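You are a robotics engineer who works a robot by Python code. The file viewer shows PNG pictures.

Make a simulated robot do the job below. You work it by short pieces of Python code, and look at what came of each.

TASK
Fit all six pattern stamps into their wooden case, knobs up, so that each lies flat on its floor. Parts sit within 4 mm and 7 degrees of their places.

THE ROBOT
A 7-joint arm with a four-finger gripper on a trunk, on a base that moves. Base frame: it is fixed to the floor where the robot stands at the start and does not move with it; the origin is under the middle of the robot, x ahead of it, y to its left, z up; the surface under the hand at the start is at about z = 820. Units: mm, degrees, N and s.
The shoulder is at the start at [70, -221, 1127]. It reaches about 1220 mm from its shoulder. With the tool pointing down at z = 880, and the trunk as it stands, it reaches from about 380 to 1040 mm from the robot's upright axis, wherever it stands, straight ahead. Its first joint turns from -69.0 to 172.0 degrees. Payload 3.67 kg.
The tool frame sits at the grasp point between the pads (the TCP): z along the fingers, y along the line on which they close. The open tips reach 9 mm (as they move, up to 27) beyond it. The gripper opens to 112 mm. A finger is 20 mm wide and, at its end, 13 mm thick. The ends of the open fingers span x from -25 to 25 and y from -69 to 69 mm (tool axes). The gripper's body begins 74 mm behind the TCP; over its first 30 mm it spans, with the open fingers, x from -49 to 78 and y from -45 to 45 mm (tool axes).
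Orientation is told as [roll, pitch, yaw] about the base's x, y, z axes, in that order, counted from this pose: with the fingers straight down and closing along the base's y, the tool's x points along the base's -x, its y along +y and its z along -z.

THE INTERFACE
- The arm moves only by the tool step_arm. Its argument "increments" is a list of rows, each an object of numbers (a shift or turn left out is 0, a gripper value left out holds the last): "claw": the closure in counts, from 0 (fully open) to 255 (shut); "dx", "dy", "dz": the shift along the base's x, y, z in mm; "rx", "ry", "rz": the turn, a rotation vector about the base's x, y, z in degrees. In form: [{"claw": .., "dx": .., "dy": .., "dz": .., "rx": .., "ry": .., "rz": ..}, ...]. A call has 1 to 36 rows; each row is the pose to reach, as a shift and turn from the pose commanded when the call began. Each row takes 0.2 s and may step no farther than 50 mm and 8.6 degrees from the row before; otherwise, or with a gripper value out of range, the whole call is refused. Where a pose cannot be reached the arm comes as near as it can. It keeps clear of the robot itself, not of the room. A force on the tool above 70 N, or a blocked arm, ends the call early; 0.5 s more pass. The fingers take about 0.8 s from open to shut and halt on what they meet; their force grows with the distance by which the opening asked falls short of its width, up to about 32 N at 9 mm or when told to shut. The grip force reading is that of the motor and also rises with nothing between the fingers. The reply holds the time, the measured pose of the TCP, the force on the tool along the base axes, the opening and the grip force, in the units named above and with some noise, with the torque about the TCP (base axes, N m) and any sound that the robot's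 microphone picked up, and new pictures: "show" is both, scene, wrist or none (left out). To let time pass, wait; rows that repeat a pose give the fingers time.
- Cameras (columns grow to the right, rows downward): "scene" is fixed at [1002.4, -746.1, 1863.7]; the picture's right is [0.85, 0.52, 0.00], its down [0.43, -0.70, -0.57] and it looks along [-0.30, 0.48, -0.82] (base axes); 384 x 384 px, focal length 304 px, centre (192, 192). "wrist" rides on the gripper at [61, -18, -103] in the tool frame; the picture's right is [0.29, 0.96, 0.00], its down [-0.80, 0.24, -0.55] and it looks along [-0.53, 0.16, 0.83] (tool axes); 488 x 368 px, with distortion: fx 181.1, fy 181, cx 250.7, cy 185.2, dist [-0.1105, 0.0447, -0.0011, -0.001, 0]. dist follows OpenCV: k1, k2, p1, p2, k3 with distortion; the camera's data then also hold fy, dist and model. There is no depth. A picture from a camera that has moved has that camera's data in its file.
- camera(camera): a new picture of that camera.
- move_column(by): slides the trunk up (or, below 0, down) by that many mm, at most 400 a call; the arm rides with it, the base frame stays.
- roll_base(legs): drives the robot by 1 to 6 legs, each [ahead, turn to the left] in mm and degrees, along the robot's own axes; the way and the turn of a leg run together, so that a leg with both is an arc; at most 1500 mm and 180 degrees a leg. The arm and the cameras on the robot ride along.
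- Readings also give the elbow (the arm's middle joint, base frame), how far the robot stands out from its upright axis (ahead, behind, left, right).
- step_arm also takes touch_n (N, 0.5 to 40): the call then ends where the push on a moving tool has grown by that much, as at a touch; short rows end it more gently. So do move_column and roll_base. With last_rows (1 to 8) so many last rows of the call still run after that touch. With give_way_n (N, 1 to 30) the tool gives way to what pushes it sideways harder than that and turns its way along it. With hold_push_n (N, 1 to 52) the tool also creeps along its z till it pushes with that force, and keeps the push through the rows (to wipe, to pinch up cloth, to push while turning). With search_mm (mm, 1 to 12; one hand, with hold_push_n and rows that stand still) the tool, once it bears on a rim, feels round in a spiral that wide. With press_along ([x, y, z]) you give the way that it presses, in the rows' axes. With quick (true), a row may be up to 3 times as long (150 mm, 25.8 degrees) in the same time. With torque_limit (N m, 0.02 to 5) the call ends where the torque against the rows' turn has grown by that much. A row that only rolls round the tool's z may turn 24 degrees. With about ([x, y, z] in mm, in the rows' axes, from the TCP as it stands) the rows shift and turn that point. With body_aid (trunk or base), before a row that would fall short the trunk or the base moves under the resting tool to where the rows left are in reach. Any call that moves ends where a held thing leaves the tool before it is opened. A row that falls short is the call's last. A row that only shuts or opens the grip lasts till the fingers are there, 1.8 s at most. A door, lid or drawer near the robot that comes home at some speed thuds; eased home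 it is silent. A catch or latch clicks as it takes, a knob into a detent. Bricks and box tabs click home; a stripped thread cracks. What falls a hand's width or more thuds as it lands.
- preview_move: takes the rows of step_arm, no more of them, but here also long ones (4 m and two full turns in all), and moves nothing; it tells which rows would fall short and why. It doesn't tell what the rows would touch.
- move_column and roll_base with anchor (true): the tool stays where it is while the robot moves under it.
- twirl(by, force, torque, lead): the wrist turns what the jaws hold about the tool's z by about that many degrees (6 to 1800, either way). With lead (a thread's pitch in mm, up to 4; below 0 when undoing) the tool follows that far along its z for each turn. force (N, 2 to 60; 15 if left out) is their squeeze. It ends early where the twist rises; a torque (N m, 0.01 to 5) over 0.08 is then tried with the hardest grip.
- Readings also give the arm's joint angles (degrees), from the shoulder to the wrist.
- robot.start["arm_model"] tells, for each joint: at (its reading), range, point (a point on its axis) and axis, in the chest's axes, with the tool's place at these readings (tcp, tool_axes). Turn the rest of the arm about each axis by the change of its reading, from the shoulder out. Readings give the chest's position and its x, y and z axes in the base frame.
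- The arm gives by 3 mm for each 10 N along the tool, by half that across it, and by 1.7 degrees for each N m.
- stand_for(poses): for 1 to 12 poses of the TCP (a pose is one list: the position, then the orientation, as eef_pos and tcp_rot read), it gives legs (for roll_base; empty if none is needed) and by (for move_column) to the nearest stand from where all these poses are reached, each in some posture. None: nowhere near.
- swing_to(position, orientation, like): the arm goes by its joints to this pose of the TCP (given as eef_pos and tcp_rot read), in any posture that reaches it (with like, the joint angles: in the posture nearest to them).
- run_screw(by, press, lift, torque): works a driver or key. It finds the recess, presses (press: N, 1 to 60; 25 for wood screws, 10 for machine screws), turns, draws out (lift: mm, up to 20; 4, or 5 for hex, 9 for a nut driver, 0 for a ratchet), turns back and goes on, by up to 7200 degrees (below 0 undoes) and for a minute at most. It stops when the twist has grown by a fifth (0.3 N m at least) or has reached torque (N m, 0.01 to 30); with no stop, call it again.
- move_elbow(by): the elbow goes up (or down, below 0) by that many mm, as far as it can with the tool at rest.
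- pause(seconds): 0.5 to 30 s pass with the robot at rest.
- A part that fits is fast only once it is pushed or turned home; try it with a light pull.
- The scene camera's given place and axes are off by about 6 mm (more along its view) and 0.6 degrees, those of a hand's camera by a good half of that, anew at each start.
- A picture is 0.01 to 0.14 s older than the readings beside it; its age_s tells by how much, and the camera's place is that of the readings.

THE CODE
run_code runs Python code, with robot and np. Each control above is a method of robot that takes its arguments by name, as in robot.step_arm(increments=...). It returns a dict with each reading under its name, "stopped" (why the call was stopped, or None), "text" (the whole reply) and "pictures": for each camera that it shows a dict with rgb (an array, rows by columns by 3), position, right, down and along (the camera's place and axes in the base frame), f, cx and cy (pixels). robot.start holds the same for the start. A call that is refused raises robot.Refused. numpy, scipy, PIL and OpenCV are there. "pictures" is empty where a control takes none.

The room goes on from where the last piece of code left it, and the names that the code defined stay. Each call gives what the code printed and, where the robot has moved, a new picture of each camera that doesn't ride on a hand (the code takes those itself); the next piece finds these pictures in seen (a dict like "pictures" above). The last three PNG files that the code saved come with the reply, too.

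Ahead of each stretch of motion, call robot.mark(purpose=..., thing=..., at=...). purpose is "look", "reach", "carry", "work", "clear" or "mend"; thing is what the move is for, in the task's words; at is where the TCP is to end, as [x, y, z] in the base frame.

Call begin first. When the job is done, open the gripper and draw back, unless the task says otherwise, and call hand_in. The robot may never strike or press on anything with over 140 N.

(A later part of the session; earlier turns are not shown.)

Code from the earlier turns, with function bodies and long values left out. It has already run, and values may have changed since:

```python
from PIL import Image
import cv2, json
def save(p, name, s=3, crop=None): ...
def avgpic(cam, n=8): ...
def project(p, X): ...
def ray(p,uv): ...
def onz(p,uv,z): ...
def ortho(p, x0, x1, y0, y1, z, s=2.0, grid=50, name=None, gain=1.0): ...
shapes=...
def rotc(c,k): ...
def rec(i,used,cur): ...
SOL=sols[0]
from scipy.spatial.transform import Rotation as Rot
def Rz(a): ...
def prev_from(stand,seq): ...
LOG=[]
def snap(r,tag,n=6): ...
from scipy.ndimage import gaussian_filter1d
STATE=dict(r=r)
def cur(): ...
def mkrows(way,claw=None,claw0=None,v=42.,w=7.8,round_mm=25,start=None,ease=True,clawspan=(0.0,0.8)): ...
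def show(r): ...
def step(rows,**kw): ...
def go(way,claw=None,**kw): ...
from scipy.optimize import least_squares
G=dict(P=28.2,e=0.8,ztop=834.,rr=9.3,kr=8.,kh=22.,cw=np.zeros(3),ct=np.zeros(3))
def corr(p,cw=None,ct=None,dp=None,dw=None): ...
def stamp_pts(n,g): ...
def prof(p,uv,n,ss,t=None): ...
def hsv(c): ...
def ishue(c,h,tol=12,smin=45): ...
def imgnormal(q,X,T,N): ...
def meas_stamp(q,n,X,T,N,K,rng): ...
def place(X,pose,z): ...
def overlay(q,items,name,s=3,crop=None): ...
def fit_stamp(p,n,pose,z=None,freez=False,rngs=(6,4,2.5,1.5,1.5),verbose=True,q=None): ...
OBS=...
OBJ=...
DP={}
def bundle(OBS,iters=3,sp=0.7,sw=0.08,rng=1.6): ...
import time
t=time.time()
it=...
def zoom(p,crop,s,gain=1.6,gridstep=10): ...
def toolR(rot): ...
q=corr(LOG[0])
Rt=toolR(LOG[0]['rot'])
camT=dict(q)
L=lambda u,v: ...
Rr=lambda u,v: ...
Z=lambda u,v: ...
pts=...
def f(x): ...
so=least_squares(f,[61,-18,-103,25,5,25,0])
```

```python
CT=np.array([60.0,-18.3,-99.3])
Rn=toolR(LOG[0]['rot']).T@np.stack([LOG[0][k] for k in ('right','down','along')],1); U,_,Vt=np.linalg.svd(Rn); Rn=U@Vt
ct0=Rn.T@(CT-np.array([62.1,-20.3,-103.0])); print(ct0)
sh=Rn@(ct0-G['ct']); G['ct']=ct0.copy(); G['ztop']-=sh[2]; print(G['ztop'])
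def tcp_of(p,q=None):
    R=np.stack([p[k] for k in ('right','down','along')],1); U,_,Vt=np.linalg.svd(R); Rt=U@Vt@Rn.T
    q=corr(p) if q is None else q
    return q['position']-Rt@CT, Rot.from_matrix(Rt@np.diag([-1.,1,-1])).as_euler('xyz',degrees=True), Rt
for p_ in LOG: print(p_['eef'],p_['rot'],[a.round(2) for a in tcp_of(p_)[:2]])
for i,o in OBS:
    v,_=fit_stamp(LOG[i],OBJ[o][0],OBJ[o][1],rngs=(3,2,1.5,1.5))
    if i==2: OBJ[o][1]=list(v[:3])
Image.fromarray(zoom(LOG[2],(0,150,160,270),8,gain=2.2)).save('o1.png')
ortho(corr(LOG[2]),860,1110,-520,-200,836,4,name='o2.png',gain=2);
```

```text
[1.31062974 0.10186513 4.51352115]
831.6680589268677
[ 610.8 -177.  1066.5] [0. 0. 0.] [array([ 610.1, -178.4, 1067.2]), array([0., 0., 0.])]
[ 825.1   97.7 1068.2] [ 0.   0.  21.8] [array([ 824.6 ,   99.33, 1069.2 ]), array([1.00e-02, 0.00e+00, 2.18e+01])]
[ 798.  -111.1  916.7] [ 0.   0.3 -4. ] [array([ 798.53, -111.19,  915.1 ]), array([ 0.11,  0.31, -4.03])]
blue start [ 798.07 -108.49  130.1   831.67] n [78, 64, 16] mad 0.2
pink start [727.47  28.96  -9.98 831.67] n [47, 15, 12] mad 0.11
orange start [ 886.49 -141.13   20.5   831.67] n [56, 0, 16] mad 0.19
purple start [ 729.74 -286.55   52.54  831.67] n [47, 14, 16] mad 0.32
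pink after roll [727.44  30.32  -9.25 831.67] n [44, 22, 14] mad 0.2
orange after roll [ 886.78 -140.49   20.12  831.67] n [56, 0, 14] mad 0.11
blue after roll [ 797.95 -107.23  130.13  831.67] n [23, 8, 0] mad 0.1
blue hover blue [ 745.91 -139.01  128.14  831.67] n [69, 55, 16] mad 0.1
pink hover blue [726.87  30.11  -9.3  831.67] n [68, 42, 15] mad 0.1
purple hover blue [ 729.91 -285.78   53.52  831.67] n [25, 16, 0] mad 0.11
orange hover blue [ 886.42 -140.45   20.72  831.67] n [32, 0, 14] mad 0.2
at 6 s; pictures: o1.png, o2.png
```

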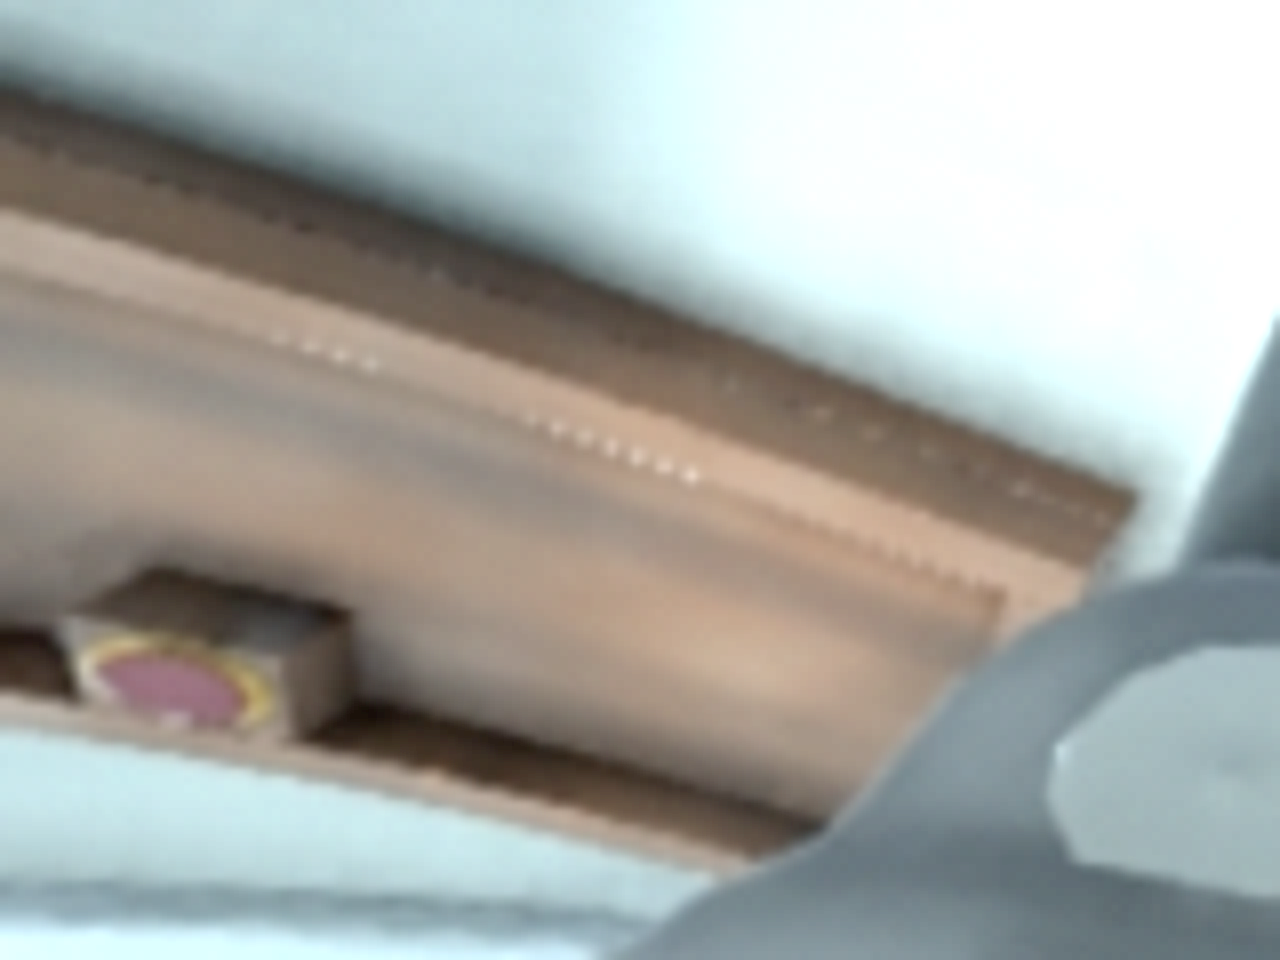

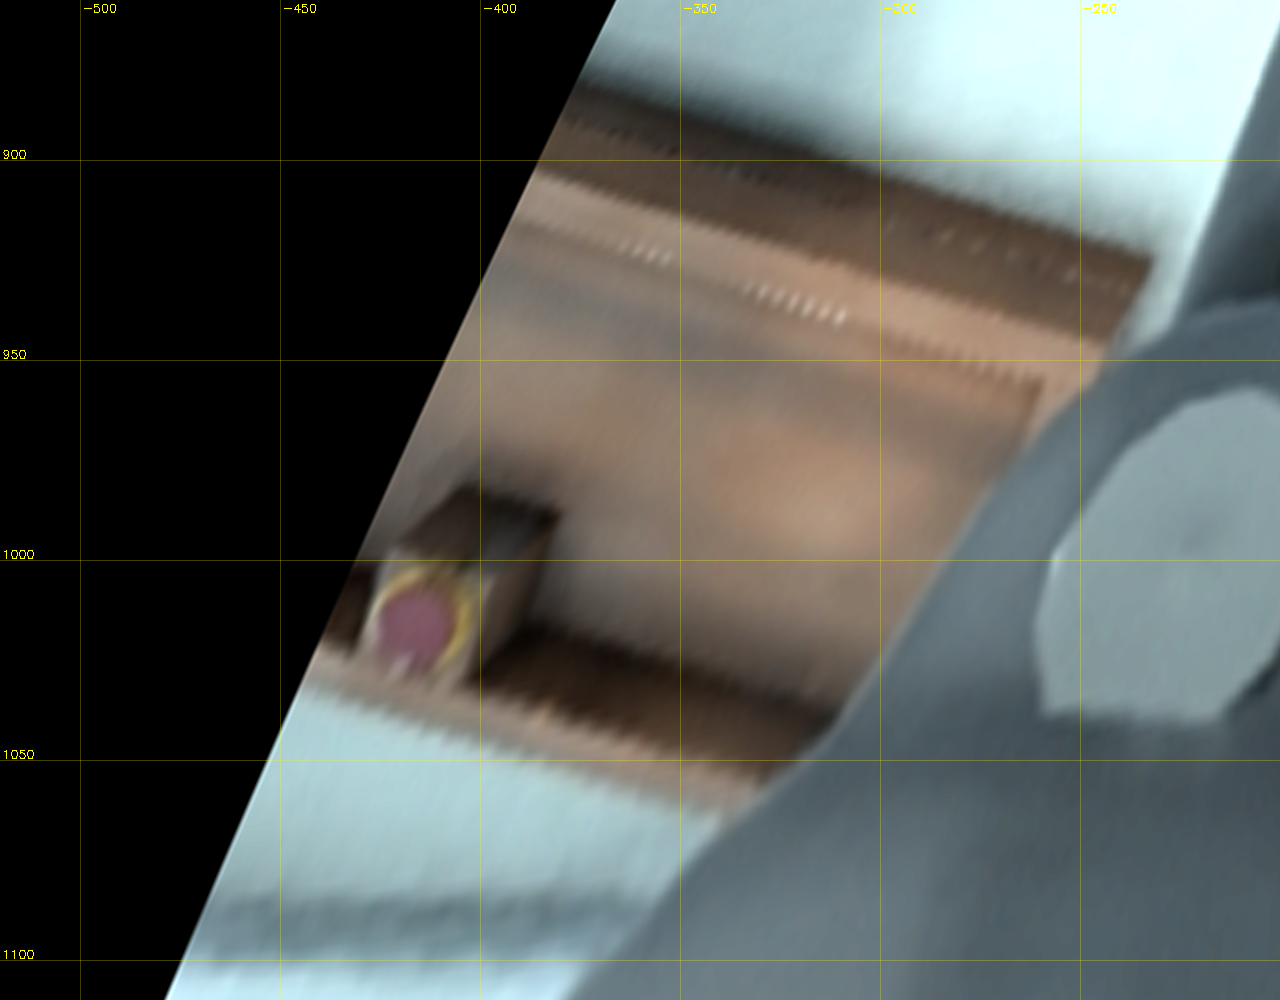

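```python
def curfull():
    p=robot.camera(camera='wrist')['pictures']['wrist']; t,e,_=tcp_of(p); return t,e
def cur():
    t,e=curfull()
    ref=STATE.get('yaw',e[2]); y=ref+((e[2]-ref+180)%360-180); STATE['yaw']=y
    return np.r_[t,y]
def go(way,claw=None,level=False,**kw):
    sk={k:kw.pop(k) for k in list(kw) if k in ('touch_n','last_rows','give_way_n')}
    rows=mkrows(way,claw,**kw)
    if level:
        t,e=curfull(); Rc=Rot.from_euler('xyz',e,degrees=True); fix=(Rot.from_euler('z',e[2],degrees=True)*Rc.inv()).as_rotvec(degrees=True)
        for i,row in enumerate(rows):
            f=min(1,(i+1)/max(1,len(rows)-1)); rv=(Rot.from_euler('z',row['rz'],degrees=True)*Rot.from_rotvec(fix*f,degrees=True)).as_rotvec(degrees=True)
            row['rx'],row['ry'],row['rz']=map(float,rv)
    r=step(rows,**sk); STATE['yaw']=way[-1][3]
    t,e=curfull(); print('tcp_c',t.round(2),e.round(2),'err',(t-np.array(way[-1][:3])).round(2)); return r
robot.mark(purpose='reach',thing='blue pattern stamp',at=[745.9,-139,864])
r=go([(745.9,-139.0,886,-4)],claw=172)
p=snap(r,'above blue'); i=len(LOG)-1
v,(a,b)=fit_stamp(p,'blue',OBJ['blue'][1]); fit_stamp(p,'blue',v[:3],freez=True,rngs=(2,1.5))
overlay(p,[(a,(255,0,0)),(b,(0,255,0))],'wrist.png',3)
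```

```text
{'t': 7.1, 'eef_pos': [746.6, -139.1, 886.6], 'tcp_rot': [0.0, 0.1, -3.9], 'contact_force': [0.2, 0.2, 0.4], 'ft_torque': [-0.02, -0.01, 0.0], 'width': 36.7, 'grasp_force': 0.1, 'stopped': None, 'joint angles': [155.0, 12.9, -17.5, 140.5, -17.7, -12.5, 21.7]}
["joints allow a turn about the tool's z of: [210.0, -250.0]"]
tcp_c [ 747.81 -138.67  884.89] [-0.05  0.08 -4.  ] err [ 1.91  0.33 -1.11]
blue above blue [ 733.86 -128.97  142.55  831.67] n [20, 4, 0] mad 0.63
blue above blue [ 733.71 -128.89  142.93  831.66] n [21, 4, 0] mad 0.73
at 7 s; pictures: scene, wrist.png
```

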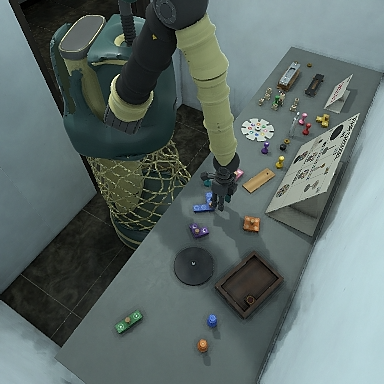

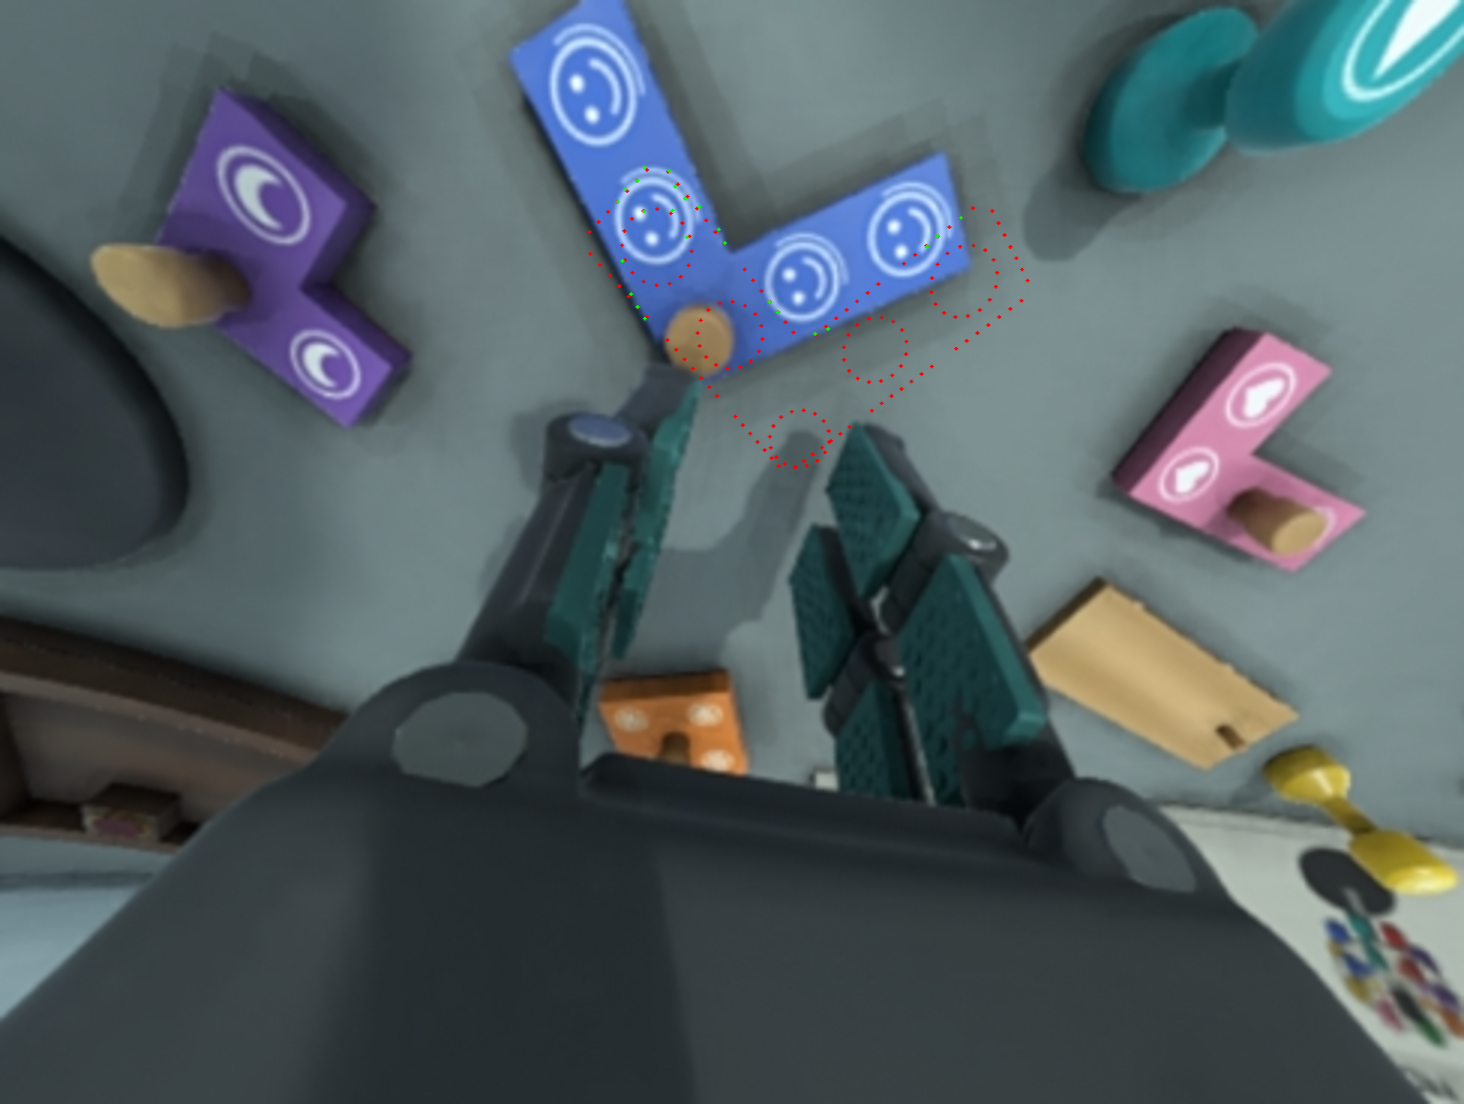

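```python
k=onz(corr(p),np.array([700,341])/3.,G['ztop']+G['kh']); print(k)
v,(a,b)=fit_stamp(p,'blue',[k[0],k[1],128]); fit_stamp(p,'blue',v[:3],freez=True,rngs=(2,1.5))
p2=avgpic('wrist',6); v2,_=fit_stamp(p2,'blue',v[:3],rngs=(3,1.5))
OBJ['blue2']=['blue',list(v[:3])]
it=[(a,(255,0,0)),(b,(0,255,0))]
for o in ('pink','purple','orange'):
    vv,(a,b)=fit_stamp(p,o,OBJ[o][1],rngs=(3,2,1.5)); it+=[(a,(255,0,0)),(b,(0,255,0))]
overlay(p,it,'wrist.png',3,crop=(0,0,488,280))
```

```text
[ 715.39609325 -158.14765669  852.15518867]
blue above blue [ 716.34 -158.27  126.85  831.67] n [74, 64, 15] mad 0.2
blue above blue [ 716.37 -158.32  126.85  830.92] n [74, 64, 15] mad 0.11
blue None [ 716.34 -158.26  126.86  831.67] n [74, 64, 15] mad 0.21
pink above blue [727.64  29.3   -9.33 831.67] n [70, 32, 15] mad 0.11
purple above blue [ 731.05 -285.7    53.65  831.67] n [49, 32, 15] mad 0.2
orange above blue [ 886.59 -140.67   20.9   831.67] n [42, 0, 0] mad 0.2
at 7 s; pictures: wrist.png
```

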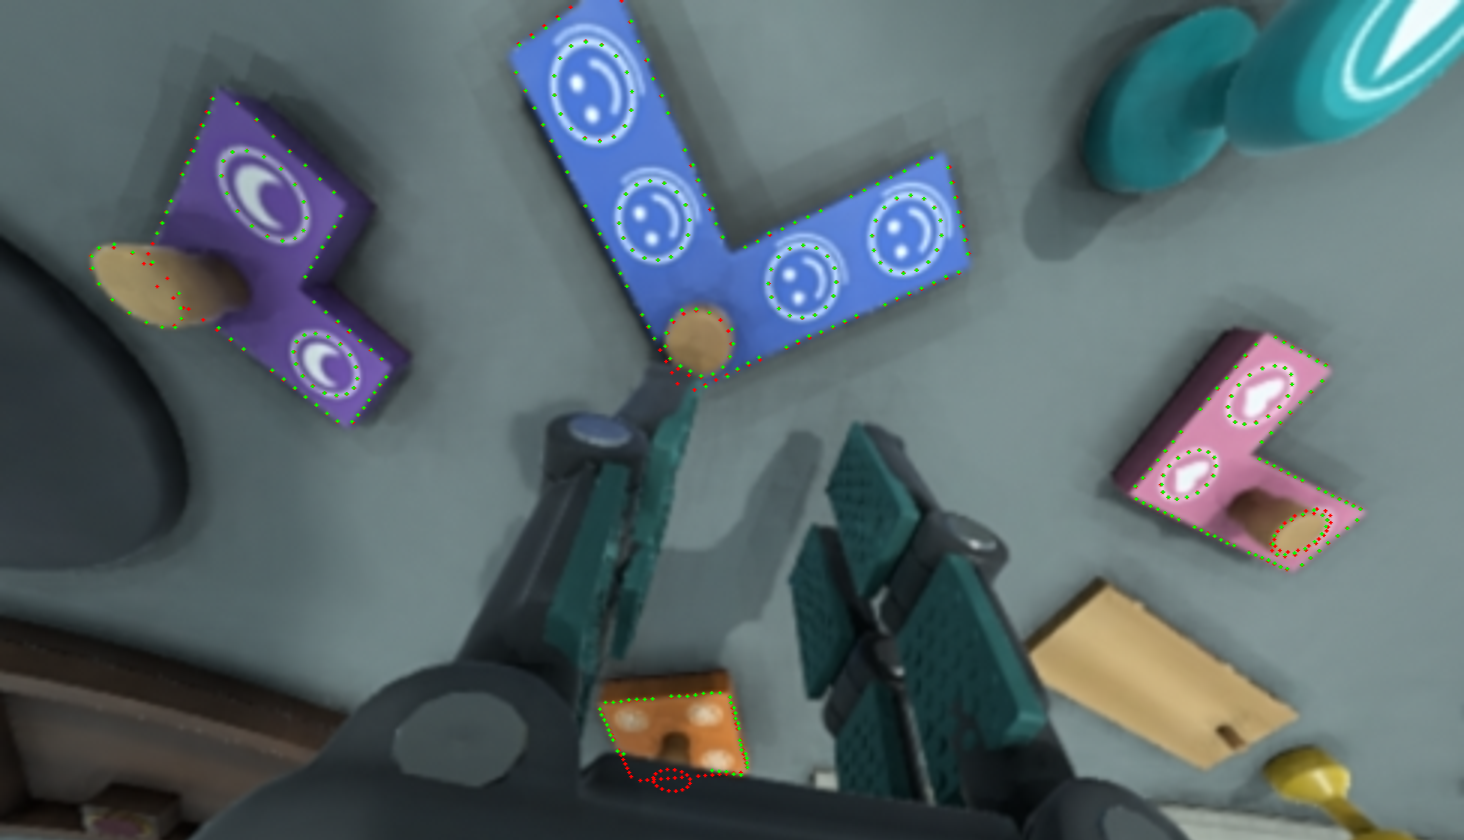

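```python
r=robot.pause(seconds=0.5); STATE['r']=r; show(r)
p=snap(r,'above blue 2'); k=OBJ['blue2'][1]
v,(a,b)=fit_stamp(p,'blue',k); print(tcp_of(p)[:2])
overlay(p,[(a,(255,0,0)),(b,(0,255,0))],'wrist.png',2,crop=(0,0,488,280))
```

```text
{'t': 7.6, 'eef_pos': [746.7, -139.1, 886.5], 'tcp_rot': [-0.1, 0.2, -3.9], 'contact_force': [-0.3, 0.8, 0.7], 'ft_torque': [0.0, 0.03, 0.02], 'width': 36.7, 'grasp_force': 0.0, 'stopped': None, 'joint angles': [154.9, 12.8, -17.5, 140.4, -17.6, -12.5, 21.8]}
['mean force: [0.08, -0.03, -0.24]']
blue above blue 2 [ 716.37 -158.33  126.84  831.67] n [74, 64, 13] mad 0.19
(array([ 747.89770928, -138.73653639,  884.81234425]), array([-0.08760669,  0.14491558, -4.01477605]))
at 8 s; pictures: scene, wrist.png
```

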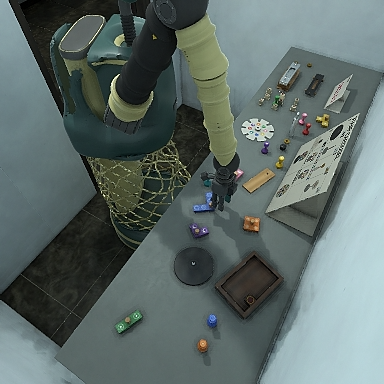

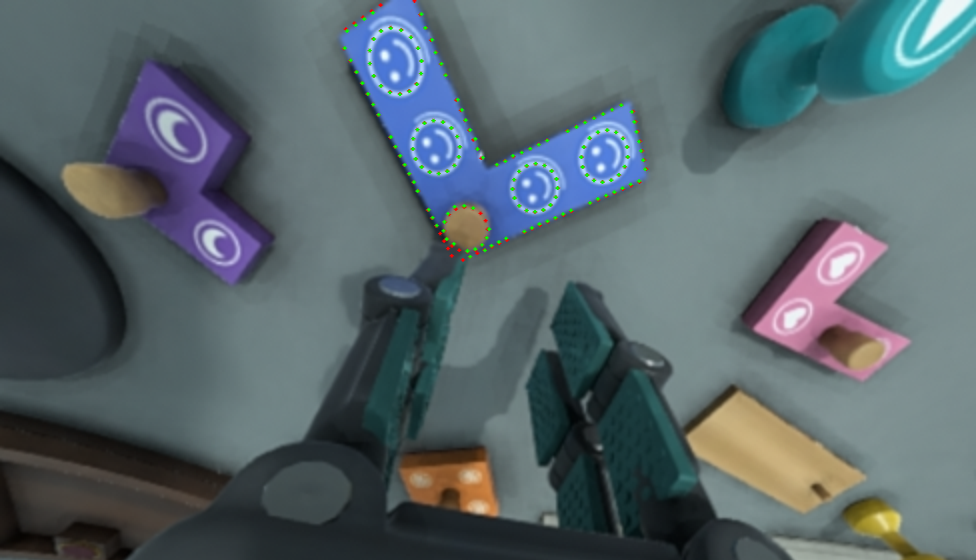

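```python
robot.mark(purpose='reach',thing='blue pattern stamp',at=[716.3,-158.3,863.5])
r=go([(716.3,-158.3,883,-4)])
p=snap(r,'above blue 3')
v,(a,b)=fit_stamp(p,'blue',OBJ['blue2'][1]); fit_stamp(p,'blue',v[:3],freez=True,rngs=(2,1.5))
overlay(p,[(a,(255,0,0)),(b,(0,255,0))],'wrist.png',3,crop=(0,0,488,280))
```

```text
{'t': 8.6, 'eef_pos': [720.6, -157.6, 883.7], 'tcp_rot': [0.0, 0.1, -3.9], 'contact_force': [0.1, -0.8, 1.0], 'ft_torque': [-0.01, 0.0, -0.01], 'width': 36.7, 'grasp_force': 0.0, 'stopped': None, 'joint angles': [156.0, 13.2, -20.4, 143.8, -18.8, -9.8, 20.4]}
['out of reach, approached as far as the arm can: row 3 (row 3: joint 4 at its end (1 is at the shoulder); short by 5.0 mm and 0.0 degrees)', "joints allow a turn about the tool's z of: [230.0, -250.0]"]
tcp_c [ 720.17 -155.41  883.61] [-0.02  0.26 -3.93] err [3.87 2.89 0.61]
blue above blue 3 [ 715.64 -157.    127.    831.67] n [67, 62, 16] mad 0.19
blue above blue 3 [ 715.54 -157.05  127.    832.26] n [67, 61, 16] mad 0.1
at 9 s; pictures: scene, wrist.png
```

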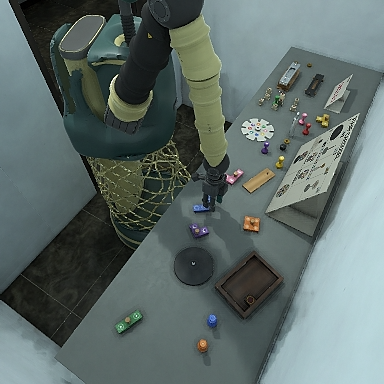

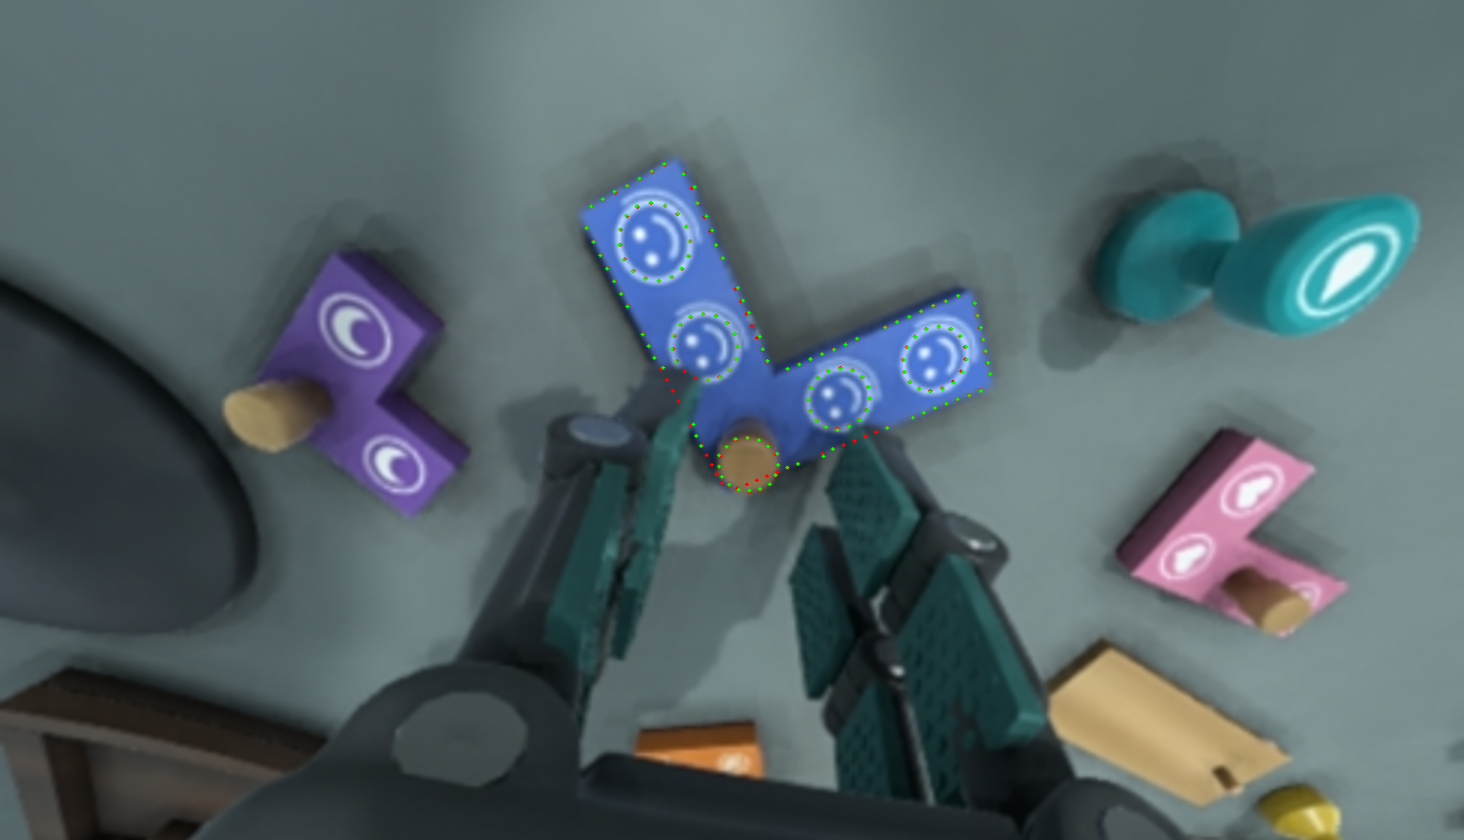

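```python
robot.mark(purpose='reach',thing='blue pattern stamp',at=[716,-158,863.5])
r=robot.move_column(by=120,anchor=True); STATE['r']=r; show(r)
p=snap(r,'above blue 4'); print(tcp_of(p)[:2])
v,(a,b)=fit_stamp(p,'blue',OBJ['blue2'][1]); v,_=fit_stamp(p,'blue',v[:3],freez=True,rngs=(2,1.5))
print('rel',v[:2]-tcp_of(p)[0][:2], v[3]-tcp_of(p)[0][2])
print(robot.preview_move(increments=[dict(dx=-5,dy=-2),dict(dx=-5,dy=-2,dz=-22),dict(dx=-5,dy=-2,dz=30)])['text'])
```

```text
{'t': 11.1, 'eef_pos': [720.4, -157.6, 882.2], 'tcp_rot': [-0.1, 0.2, -3.9], 'contact_force': [0.2, 0.2, -0.3], 'ft_torque': [0.0, -0.01, 0.04], 'width': 36.7, 'grasp_force': 0.2, 'stopped': None, 'joint angles': [136.5, 14.7, -17.9, 140.7, -18.8, 6.2, 21.5]}
(array([ 719.61716937, -156.46624596,  883.1197116 ]), array([-0.06569527,  0.14523355, -4.07746774]))
blue above blue 4 [ 715.46 -158.1   126.76  831.67] n [67, 61, 10] mad 0.21
blue above blue 4 [ 715.29 -158.18  126.77  832.56] n [65, 61, 10] mad 0.1
rel [-4.32820383 -1.71489062] -50.55751660663623
every row is in reach
at 11 s; pictures: scene
```

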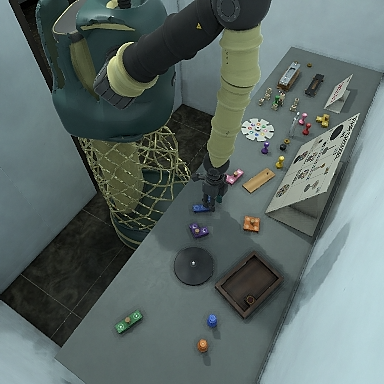

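```python
def relstamp(p,n,guess,rngs=(4,2.5,1.5,1.5),show_=None):
    v,(a,b)=fit_stamp(p,n,guess[:3],z=guess[3] if len(guess)>3 else None,freez=True,rngs=rngs); t,e,Rt=tcp_of(p)
    d=np.r_[v[:2],v[3]]-t
    print('  tcp',t.round(2),e.round(2),'rel base',d.round(2),'rel tool',(Rt.T@d).round(2),'dyaw',round((v[2]-e[2]+180)%360-180,2))
    if show_: overlay(p,[(a,(255,0,0)),(b,(0,255,0))],show_,3,crop=(0,0,488,280))
    return v,d
r=step([dict(dx=-3,dy=-1.2,dz=-6),dict(dx=-4.3,dy=-1.7,dz=-14),dict(dx=-4.3,dy=-1.7,dz=-18.6)])
p=snap(r,'at blue'); v,d=relstamp(p,'blue',v,show_='wrist.png')
```

```text
{'t': 11.9, 'eef_pos': [715.5, -158.4, 864.7], 'tcp_rot': [-0.1, 0.2, -3.9], 'contact_force': [0.7, 0.2, -0.5], 'ft_torque': [-0.01, 0.0, -0.01], 'width': 36.7, 'grasp_force': 0.1, 'stopped': None, 'joint angles': [133.8, 14.9, -17.7, 140.4, -18.6, 8.7, 21.4]}
["joints allow a turn about the tool's z of: [260.0, -260.0]"]
blue at blue [ 715.94 -156.86  126.83  833.17] n [53, 51, 0] mad 0.11
  tcp [ 715.89 -156.9   866.48] [-0.11  0.27 -4.06] rel base [  0.05   0.04 -33.31] rel tool [-0.2   0.11 33.31] dyaw 130.88
at 12 s; pictures: scene, wrist.png
```

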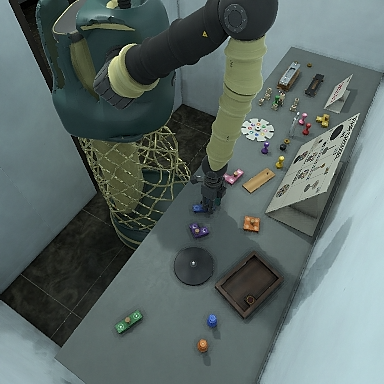

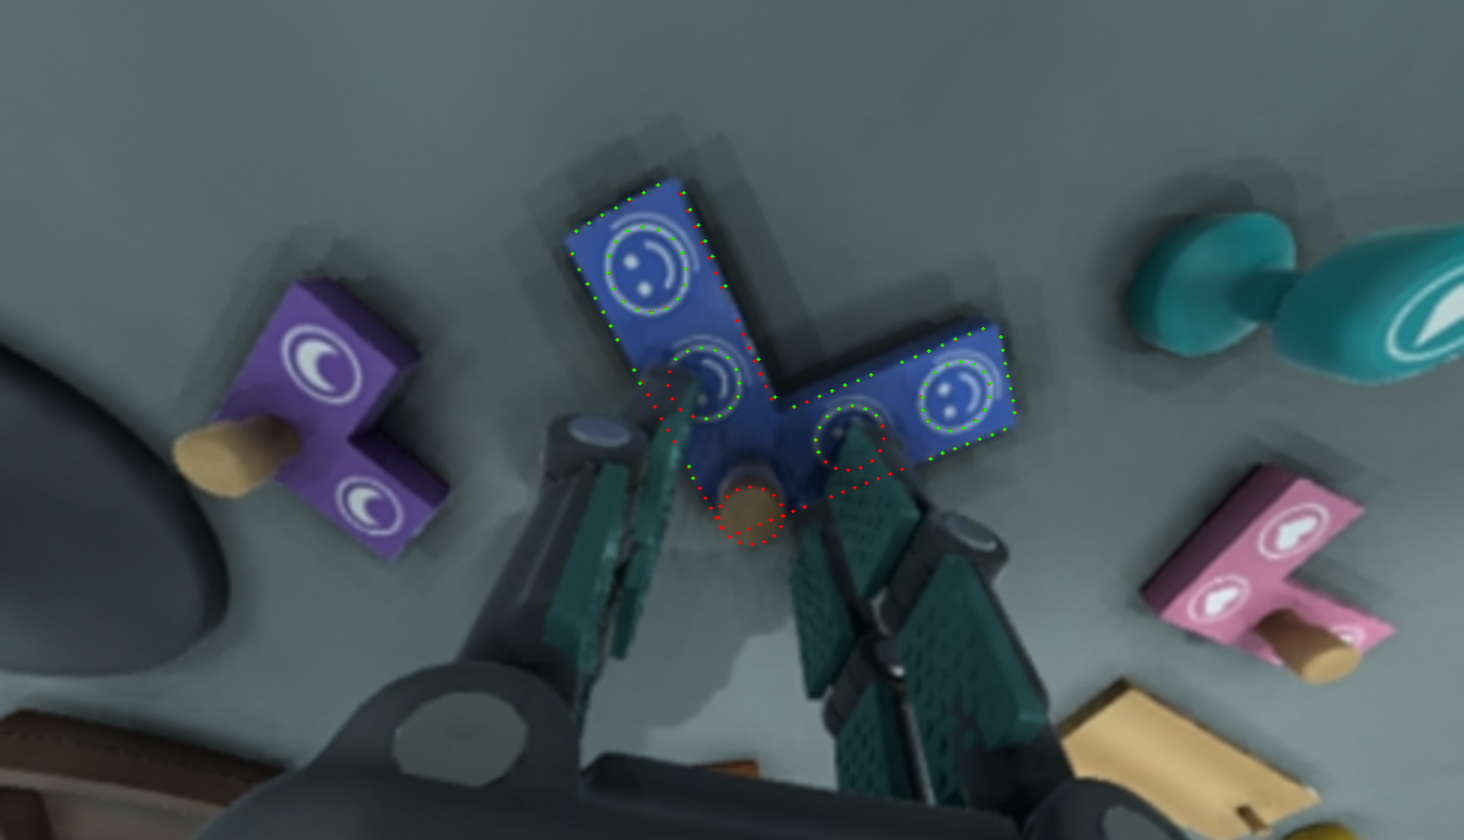

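```python
r=step([dict(dz=-1,claw=205),dict(dz=-1,claw=230),dict(dz=-1,claw=255),dict(dz=-1,claw=255)])
p=snap(r,'grip blue'); v,d=relstamp(p,'blue',v,show_='wrist.png')
```

```text
{'t': 13.2, 'eef_pos': [714.8, -158.3, 866.5], 'tcp_rot': [0.0, 0.2, -3.9], 'contact_force': [-0.4, -0.4, 0.1], 'ft_torque': [-0.03, -0.02, 0.01], 'width': 11.8, 'grasp_force': 31.0, 'stopped': None, 'joint angles': [133.6, 15.0, -17.6, 140.3, -18.6, 8.8, 21.3]}
['mean force: [-0.26, 0.09, 0.96]', "joints allow a turn about the tool's z of: [260.0, -260.0]"]
blue grip blue [ 716.72 -156.36  128.21  833.54] n [49, 50, 0] mad 0.1
  tcp [ 716.05 -156.4   865.61] [-0.01  0.18 -4.02] rel base [  0.66   0.04 -32.07] rel tool [-0.76  0.09 32.07] dyaw 132.23
at 13 s; pictures: scene, wrist.png
```

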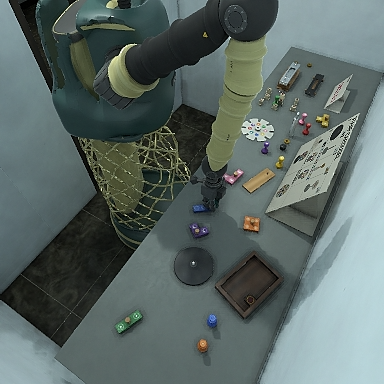

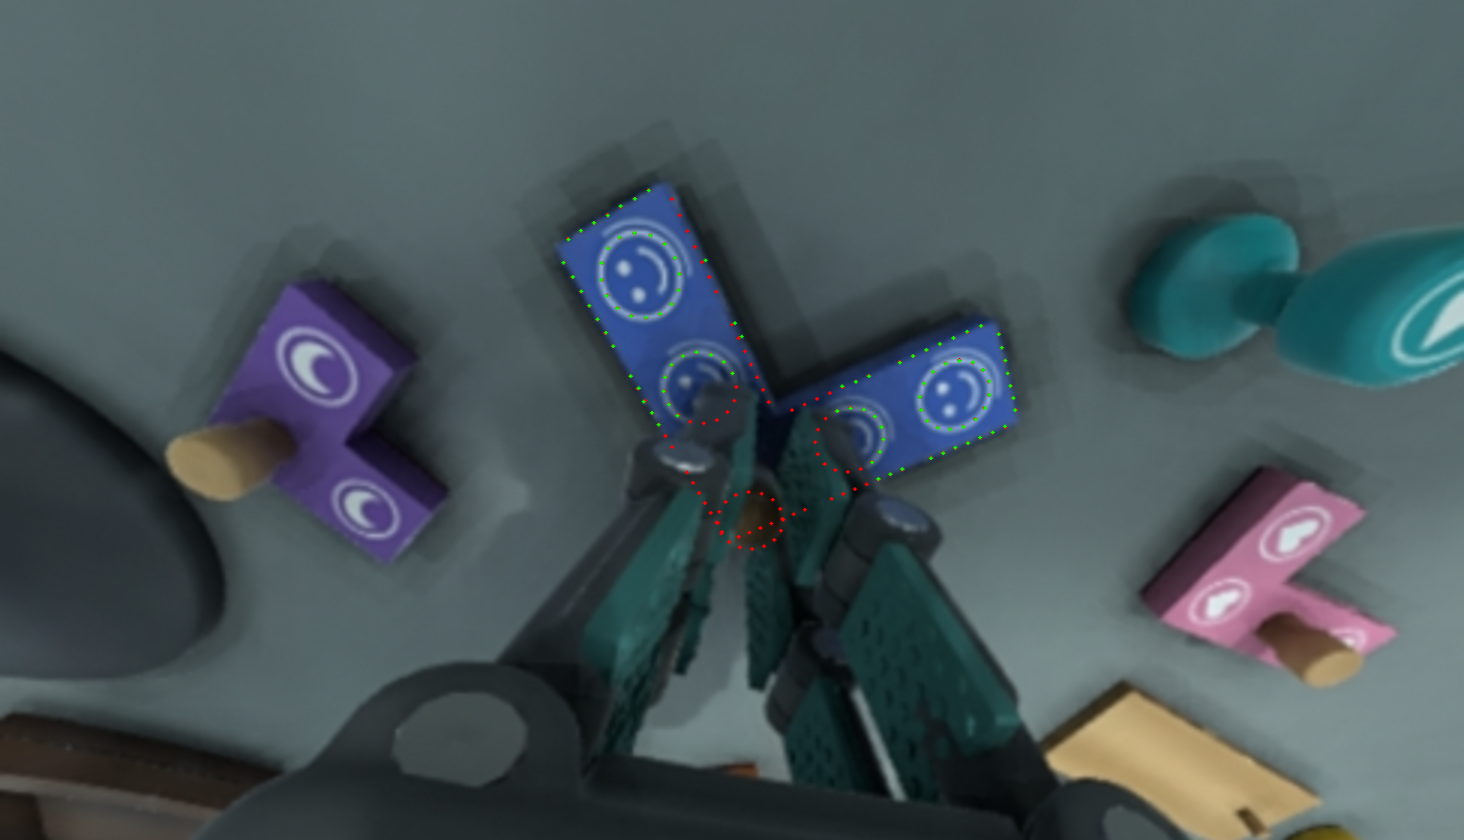

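```python
HELD=dict(n='blue',rel=tcp_of(p)[2].T@d,dyaw=132.23)
CASE=dict(x=979.3,y=-353.7,a=-16.6)
def target(n,c=None,off=(0,0)):
    c=CASE if c is None else c; i,j,k=SOL[n][1]
    xy=Rz(c['a'])[:2,:2]@(np.array([(i-1.5)*G['P'],(j-2.5)*G['P']])+np.array(off))+np.array([c['x'],c['y']])
    return np.r_[xy,c['a']+90*k]
T=target('blue'); print(T)
c=cur()
robot.mark(purpose='carry',thing='blue pattern stamp',at=[T[0],T[1],872])
r=go([(c[0]+4,c[1]-2,915,c[3]),(860,-222,935,12),(T[0]-25,T[1]+8,925,T[2]-132.23),(T[0],T[1],902,T[2]-132.23)])
p=snap(r,'blue over case')
def heldguess(p):
    t,e,Rt=tcp_of(p); X=t+Rt@HELD['rel']; return np.r_[X[:2],e[2]+HELD['dyaw'],X[2]]
v,d=relstamp(p,'blue',heldguess(p))
Image.fromarray(zoom(p,(0,0,488,280),3,gain=1.5)).save('wrist.png')
ortho(corr(p),900,1110,-480,-200,840,4.5,name='o2.png',gain=1.8);
```

```text
[1039.8249933  -298.36283674  163.4       ]
{'t': 16.7, 'eef_pos': [1039.2, -300.6, 900.9], 'tcp_rot': [0.2, 0.0, 31.1], 'contact_force': [0.4, 0.7, 0.4], 'ft_torque': [-0.03, -0.03, 0.03], 'width': 11.2, 'grasp_force': 29.9, 'stopped': None, 'joint angles': [135.7, 42.0, -9.4, 95.2, -37.7, -35.8, -15.3]}
["joints allow a turn about the tool's z of: [260.0, -170.0]"]
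tcp_c [1039.83 -299.33  899.96] [ 0.26  0.12 31.13] err [ 0.01 -0.97 -2.04]
blue blue over case [1040.24 -298.72  163.07  867.98] n [53, 50, 0] mad 0.11
  tcp [1039.83 -299.33  899.96] [ 0.26  0.12 31.13] rel base [  0.4    0.61 -31.98] rel tool [-0.73  0.17 31.98] dyaw 131.94
at 17 s; pictures: scene, wrist.png, o2.png
```

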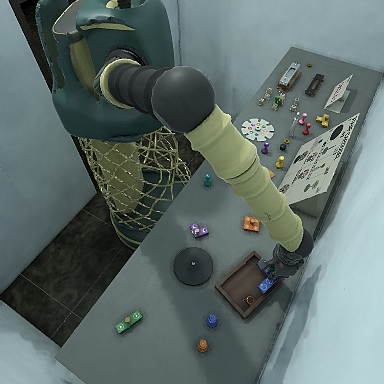

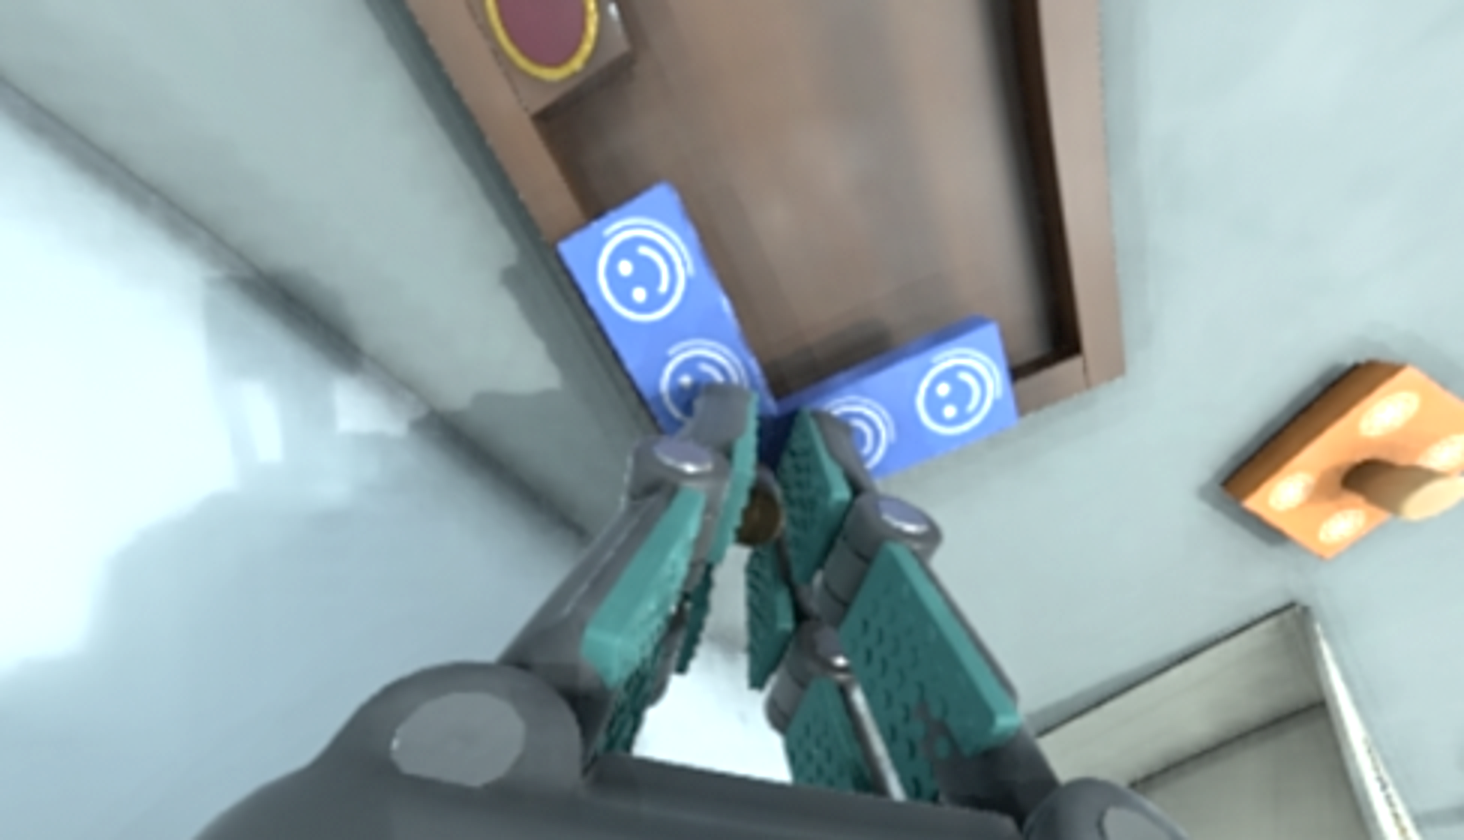

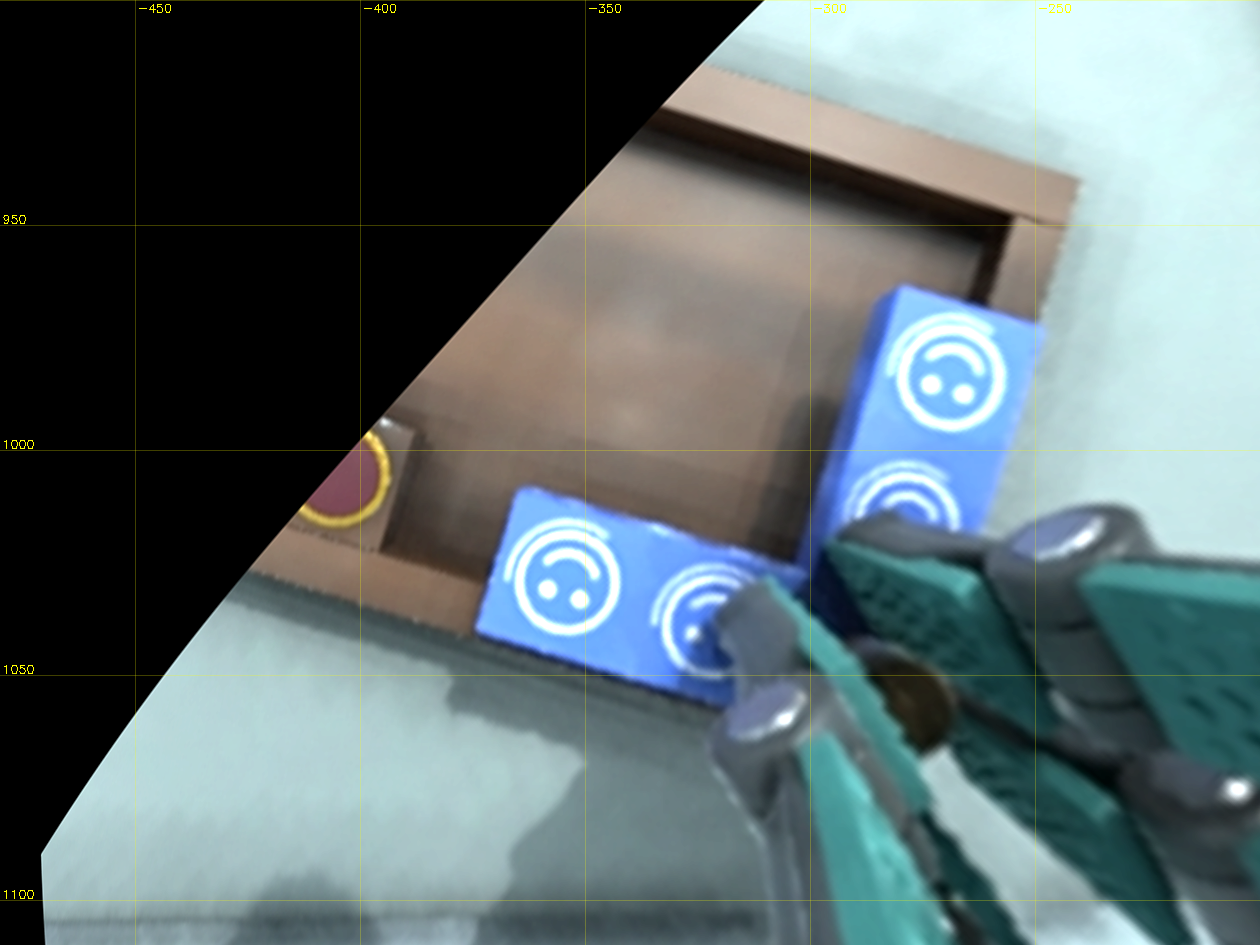

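```python
CASE.update(hi=57.,hj=85.,tw=11.,zr=840.,zf=828.,zt=820.,pr=11.3,ph=13.5,zp=840.)
def case_pts(c):
    X=[];T=[];N=[];K=[]
    for d in ((1,0),(-1,0),(0,1),(0,-1)):
        d=np.array(d,float); t=np.array([-d[1],d[0]]); h,l=(c['hi'],c['hj']) if d[0] else (c['hj'],c['hi']); l0=85 if d[0] else 57
        for k,(off,z,ext) in enumerate(((0,c['zr'],-3),(c['tw'],c['zr'],8),(0,c['zf'],-3),(c['tw'],c['zt'],8))):
            for s in np.linspace(-1,1,41 if d[0] else 29)*(l0+ext):
                X.append([*(d*(h+off)+t*s),z]); T.append([*t,0]); N.append([*d,0]); K.append(k)
    pc=np.array([1.5*G['P'],-1.5*G['P']])+np.array([c.get('pi',0),c.get('pj',0)])
    for a in np.linspace(0,2*np.pi,24,endpoint=False):
        d=np.array([np.cos(a),np.sin(a)]); X.append([*(pc+d*c['pr']),c['zp']]); T.append([-d[1],d[0],0]); N.append([*d,0]); K.append(4)
    return np.array(X),np.array(T),np.array(N),np.array(K)
def cplace(X,c): return X@Rz(c['a']).T+np.array([c['x'],c['y'],0])
def stampmask(q,stamps,dil=2):
    H,W=q['rgb'].shape[:2]; m=np.zeros((H,W),np.uint8); h=G['P']/2-G['e']
    for n,v,depth in stamps:
        boxes=[[[c[0]*G['P']+a*h,c[1]*G['P']+b*h,z] for a in (-1,1) for b in (-1,1) for z in (0,-depth)] for c in shapes[n]]
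        boxes.append([[8*np.cos(a),8*np.sin(a),z] for a in np.linspace(0,6.28,12) for z in (0,G['kh'])])
        for b in boxes:
            X=place(np.array(b,float),v,v[3]); d=X-q['position']
            if ((d@q['along'])/np.linalg.norm(d,axis=1)).min()<0.35: continue
            uv=project(q,X)-.5; cv2.fillConvexPoly(m,cv2.convexHull(np.round(uv).astype(np.int32)),1)
    return cv2.dilate(m,np.ones((2*dil+1,2*dil+1),np.uint8)) if dil else m
def isbrown(c):
    v=hsv(c); return ((v[:,0]<20)|(v[:,0]>170))&(v[:,1]>28)&(v[:,1]<175)
def meas_case(q,c,rng,stamps=(),kinds=(0,1,2,3,4)):
    X,T,N,K=case_pts(c); R=Rz(c['a']); Xl=X; X=cplace(X,c); T=T@R.T; N=N@R.T
    uv,nn,ok,sc=imgnormal(q,X,T,N); h=.1; ss=np.arange(-rng-2.5,rng+2.5+1e-6,h)
    uv=np.where(ok[:,None],uv,50.); nn=np.nan_to_num(nn)
    face=((q['position']-X)*N).sum(1); hgt=q['position'][2]-X[:,2]
    vis=np.abs(face)/hgt*sc     # px per mm of wall height
    ok&=np.isin(K,kinds)
    ok&=np.where(K==2,(face<0)&(vis*12>4),True)&np.where(K==3,(face>0)&(vis*20>4),True)
    ok&=np.where(K==0,(face<0)&(vis*12>1.2),True)&np.where(K==1,(face<0)|(vis*20>3),True)
    ok&=~((K%2==0)&(K<4)&(Xl[:,0]>50)&(np.abs(Xl[:,1]+42)<np.where(K==0,18,32)))
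    if stamps:
        m=stampmask(q,stamps); ok&=m[np.clip(uv[:,1].astype(int),0,m.shape[0]-1),np.clip(uv[:,0].astype(int),0,m.shape[1]-1)]==0
    pr=prof(q,uv,nn,ss); gr=np.linalg.norm(gaussian_filter1d(pr,4,axis=1,order=1),axis=2)/h
    ye=gaussian_filter1d(pr[...,1]-pr[...,2]*.8,3,axis=1)
    sco=np.where((K==4)[:,None],ye-ye.min(1,keepdims=True),gr)
    s2=np.where(np.abs(ss)<=rng,sco*np.exp(-.5*(ss/(rng*1.3))**2),-1); j=s2.argmax(1); I=np.arange(len(j))
    for _ in range(8):
        j=np.clip(j+(sco[I,np.clip(j+1,0,len(ss)-1)]>sco[I,j])-1*(sco[I,np.clip(j-1,0,len(ss)-1)]>sco[I,j]),20,len(ss)-21)
    ok&=(np.abs(ss[j])<rng)&(sco[I,j]>np.where(K==4,20,6))
    cin=pr[I,j-18]; cout=pr[I,j+18]
    ok&=np.where(K==0,isbrown(cout),True)&np.where(K==1,isbrown(cin),True)&np.where(K==2,isbrown(cout),True)&np.where(K==3,isbrown(cout),True)
    ok&=np.where(K==4,ishue(pr[I,j],23,9,70),True)
    return uv+nn*ss[j][:,None],nn,ok,K
def fit_case(p,c=None,free=('x','y','a'),stamps=(),rngs=(4,2.5,1.5,1.5),kinds=(0,1,4),name=None,q=None):
    q=corr(p) if q is None else q; c=dict(CASE if c is None else c)
    for rng in rngs:
        m,nn,ok,K=meas_case(q,c,rng,stamps,kinds); x0=np.array([c[k] for k in free])
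        def f(x):
            cc=dict(c); cc.update(zip(free,x)); return np.r_[((project(q,cplace(case_pts(cc)[0][ok],cc))-m[ok])*nn[ok]).sum(1),(x-x0)*.02]
        so=least_squares(f,x0,loss='cauchy',f_scale=max(.3,rng/6)); c.update(zip(free,so.x))
    res=so.fun[:ok.sum()]
    print('case',p.get('tag'),{k:round(float(c[k]),2) for k in free},'n',[int((ok&(K==k)).sum()) for k in range(5)],'mad',np.median(np.abs(res)).round(2))
    if name:
        qq=dict(q); qq['rgb']=(255*np.clip(q['rgb']/255*1.4,0,1)**.85).astype(np.uint8); X=cplace(case_pts(c)[0],c); d=X-q['position']; vis=((d@q['along'])/np.linalg.norm(d,axis=1)>.42)&np.isin(K,kinds)
        overlay(qq,[(project(q,X[vis]),(255,0,0)),(m[ok],(0,255,0))],name,3,crop=(0,0,488,300))
    return c
VB=v.copy()
c1=fit_case(p,free=('x','y','a','hi','tw','pr'),stamps=[('blue',VB,12)],name='o1.png')
for i,pp in enumerate(LOG): print(i,pp['tag'])
c2=fit_case(LOG[2],c1,free=('x','y','a'),name='o2.png')
c3=fit_case(LOG[5],c1,free=('x','y','a'),name='o3.png')
```

```text
case blue over case {'x': 977.02, 'y': -352.18, 'a': -16.86, 'hi': 56.66, 'tw': 11.88, 'pr': 10.59} n [27, 27, 0, 0, 12] mad 0.1
0 start
1 after roll
2 hover blue
3 above blue
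4 above blue 2
5 above blue 3
6 above blue 4
7 at blue
8 grip blue
9 blue over case
case hover blue {'x': 979.23, 'y': -354.74, 'a': -16.84} n [16, 53, 0, 0, 9] mad 0.19
case above blue 3 {'x': 981.04, 'y': -353.42, 'a': -17.18} n [2, 19, 0, 0, 0] mad 0.1
at 17 s; pictures: o1.png, o2.png, o3.png
```

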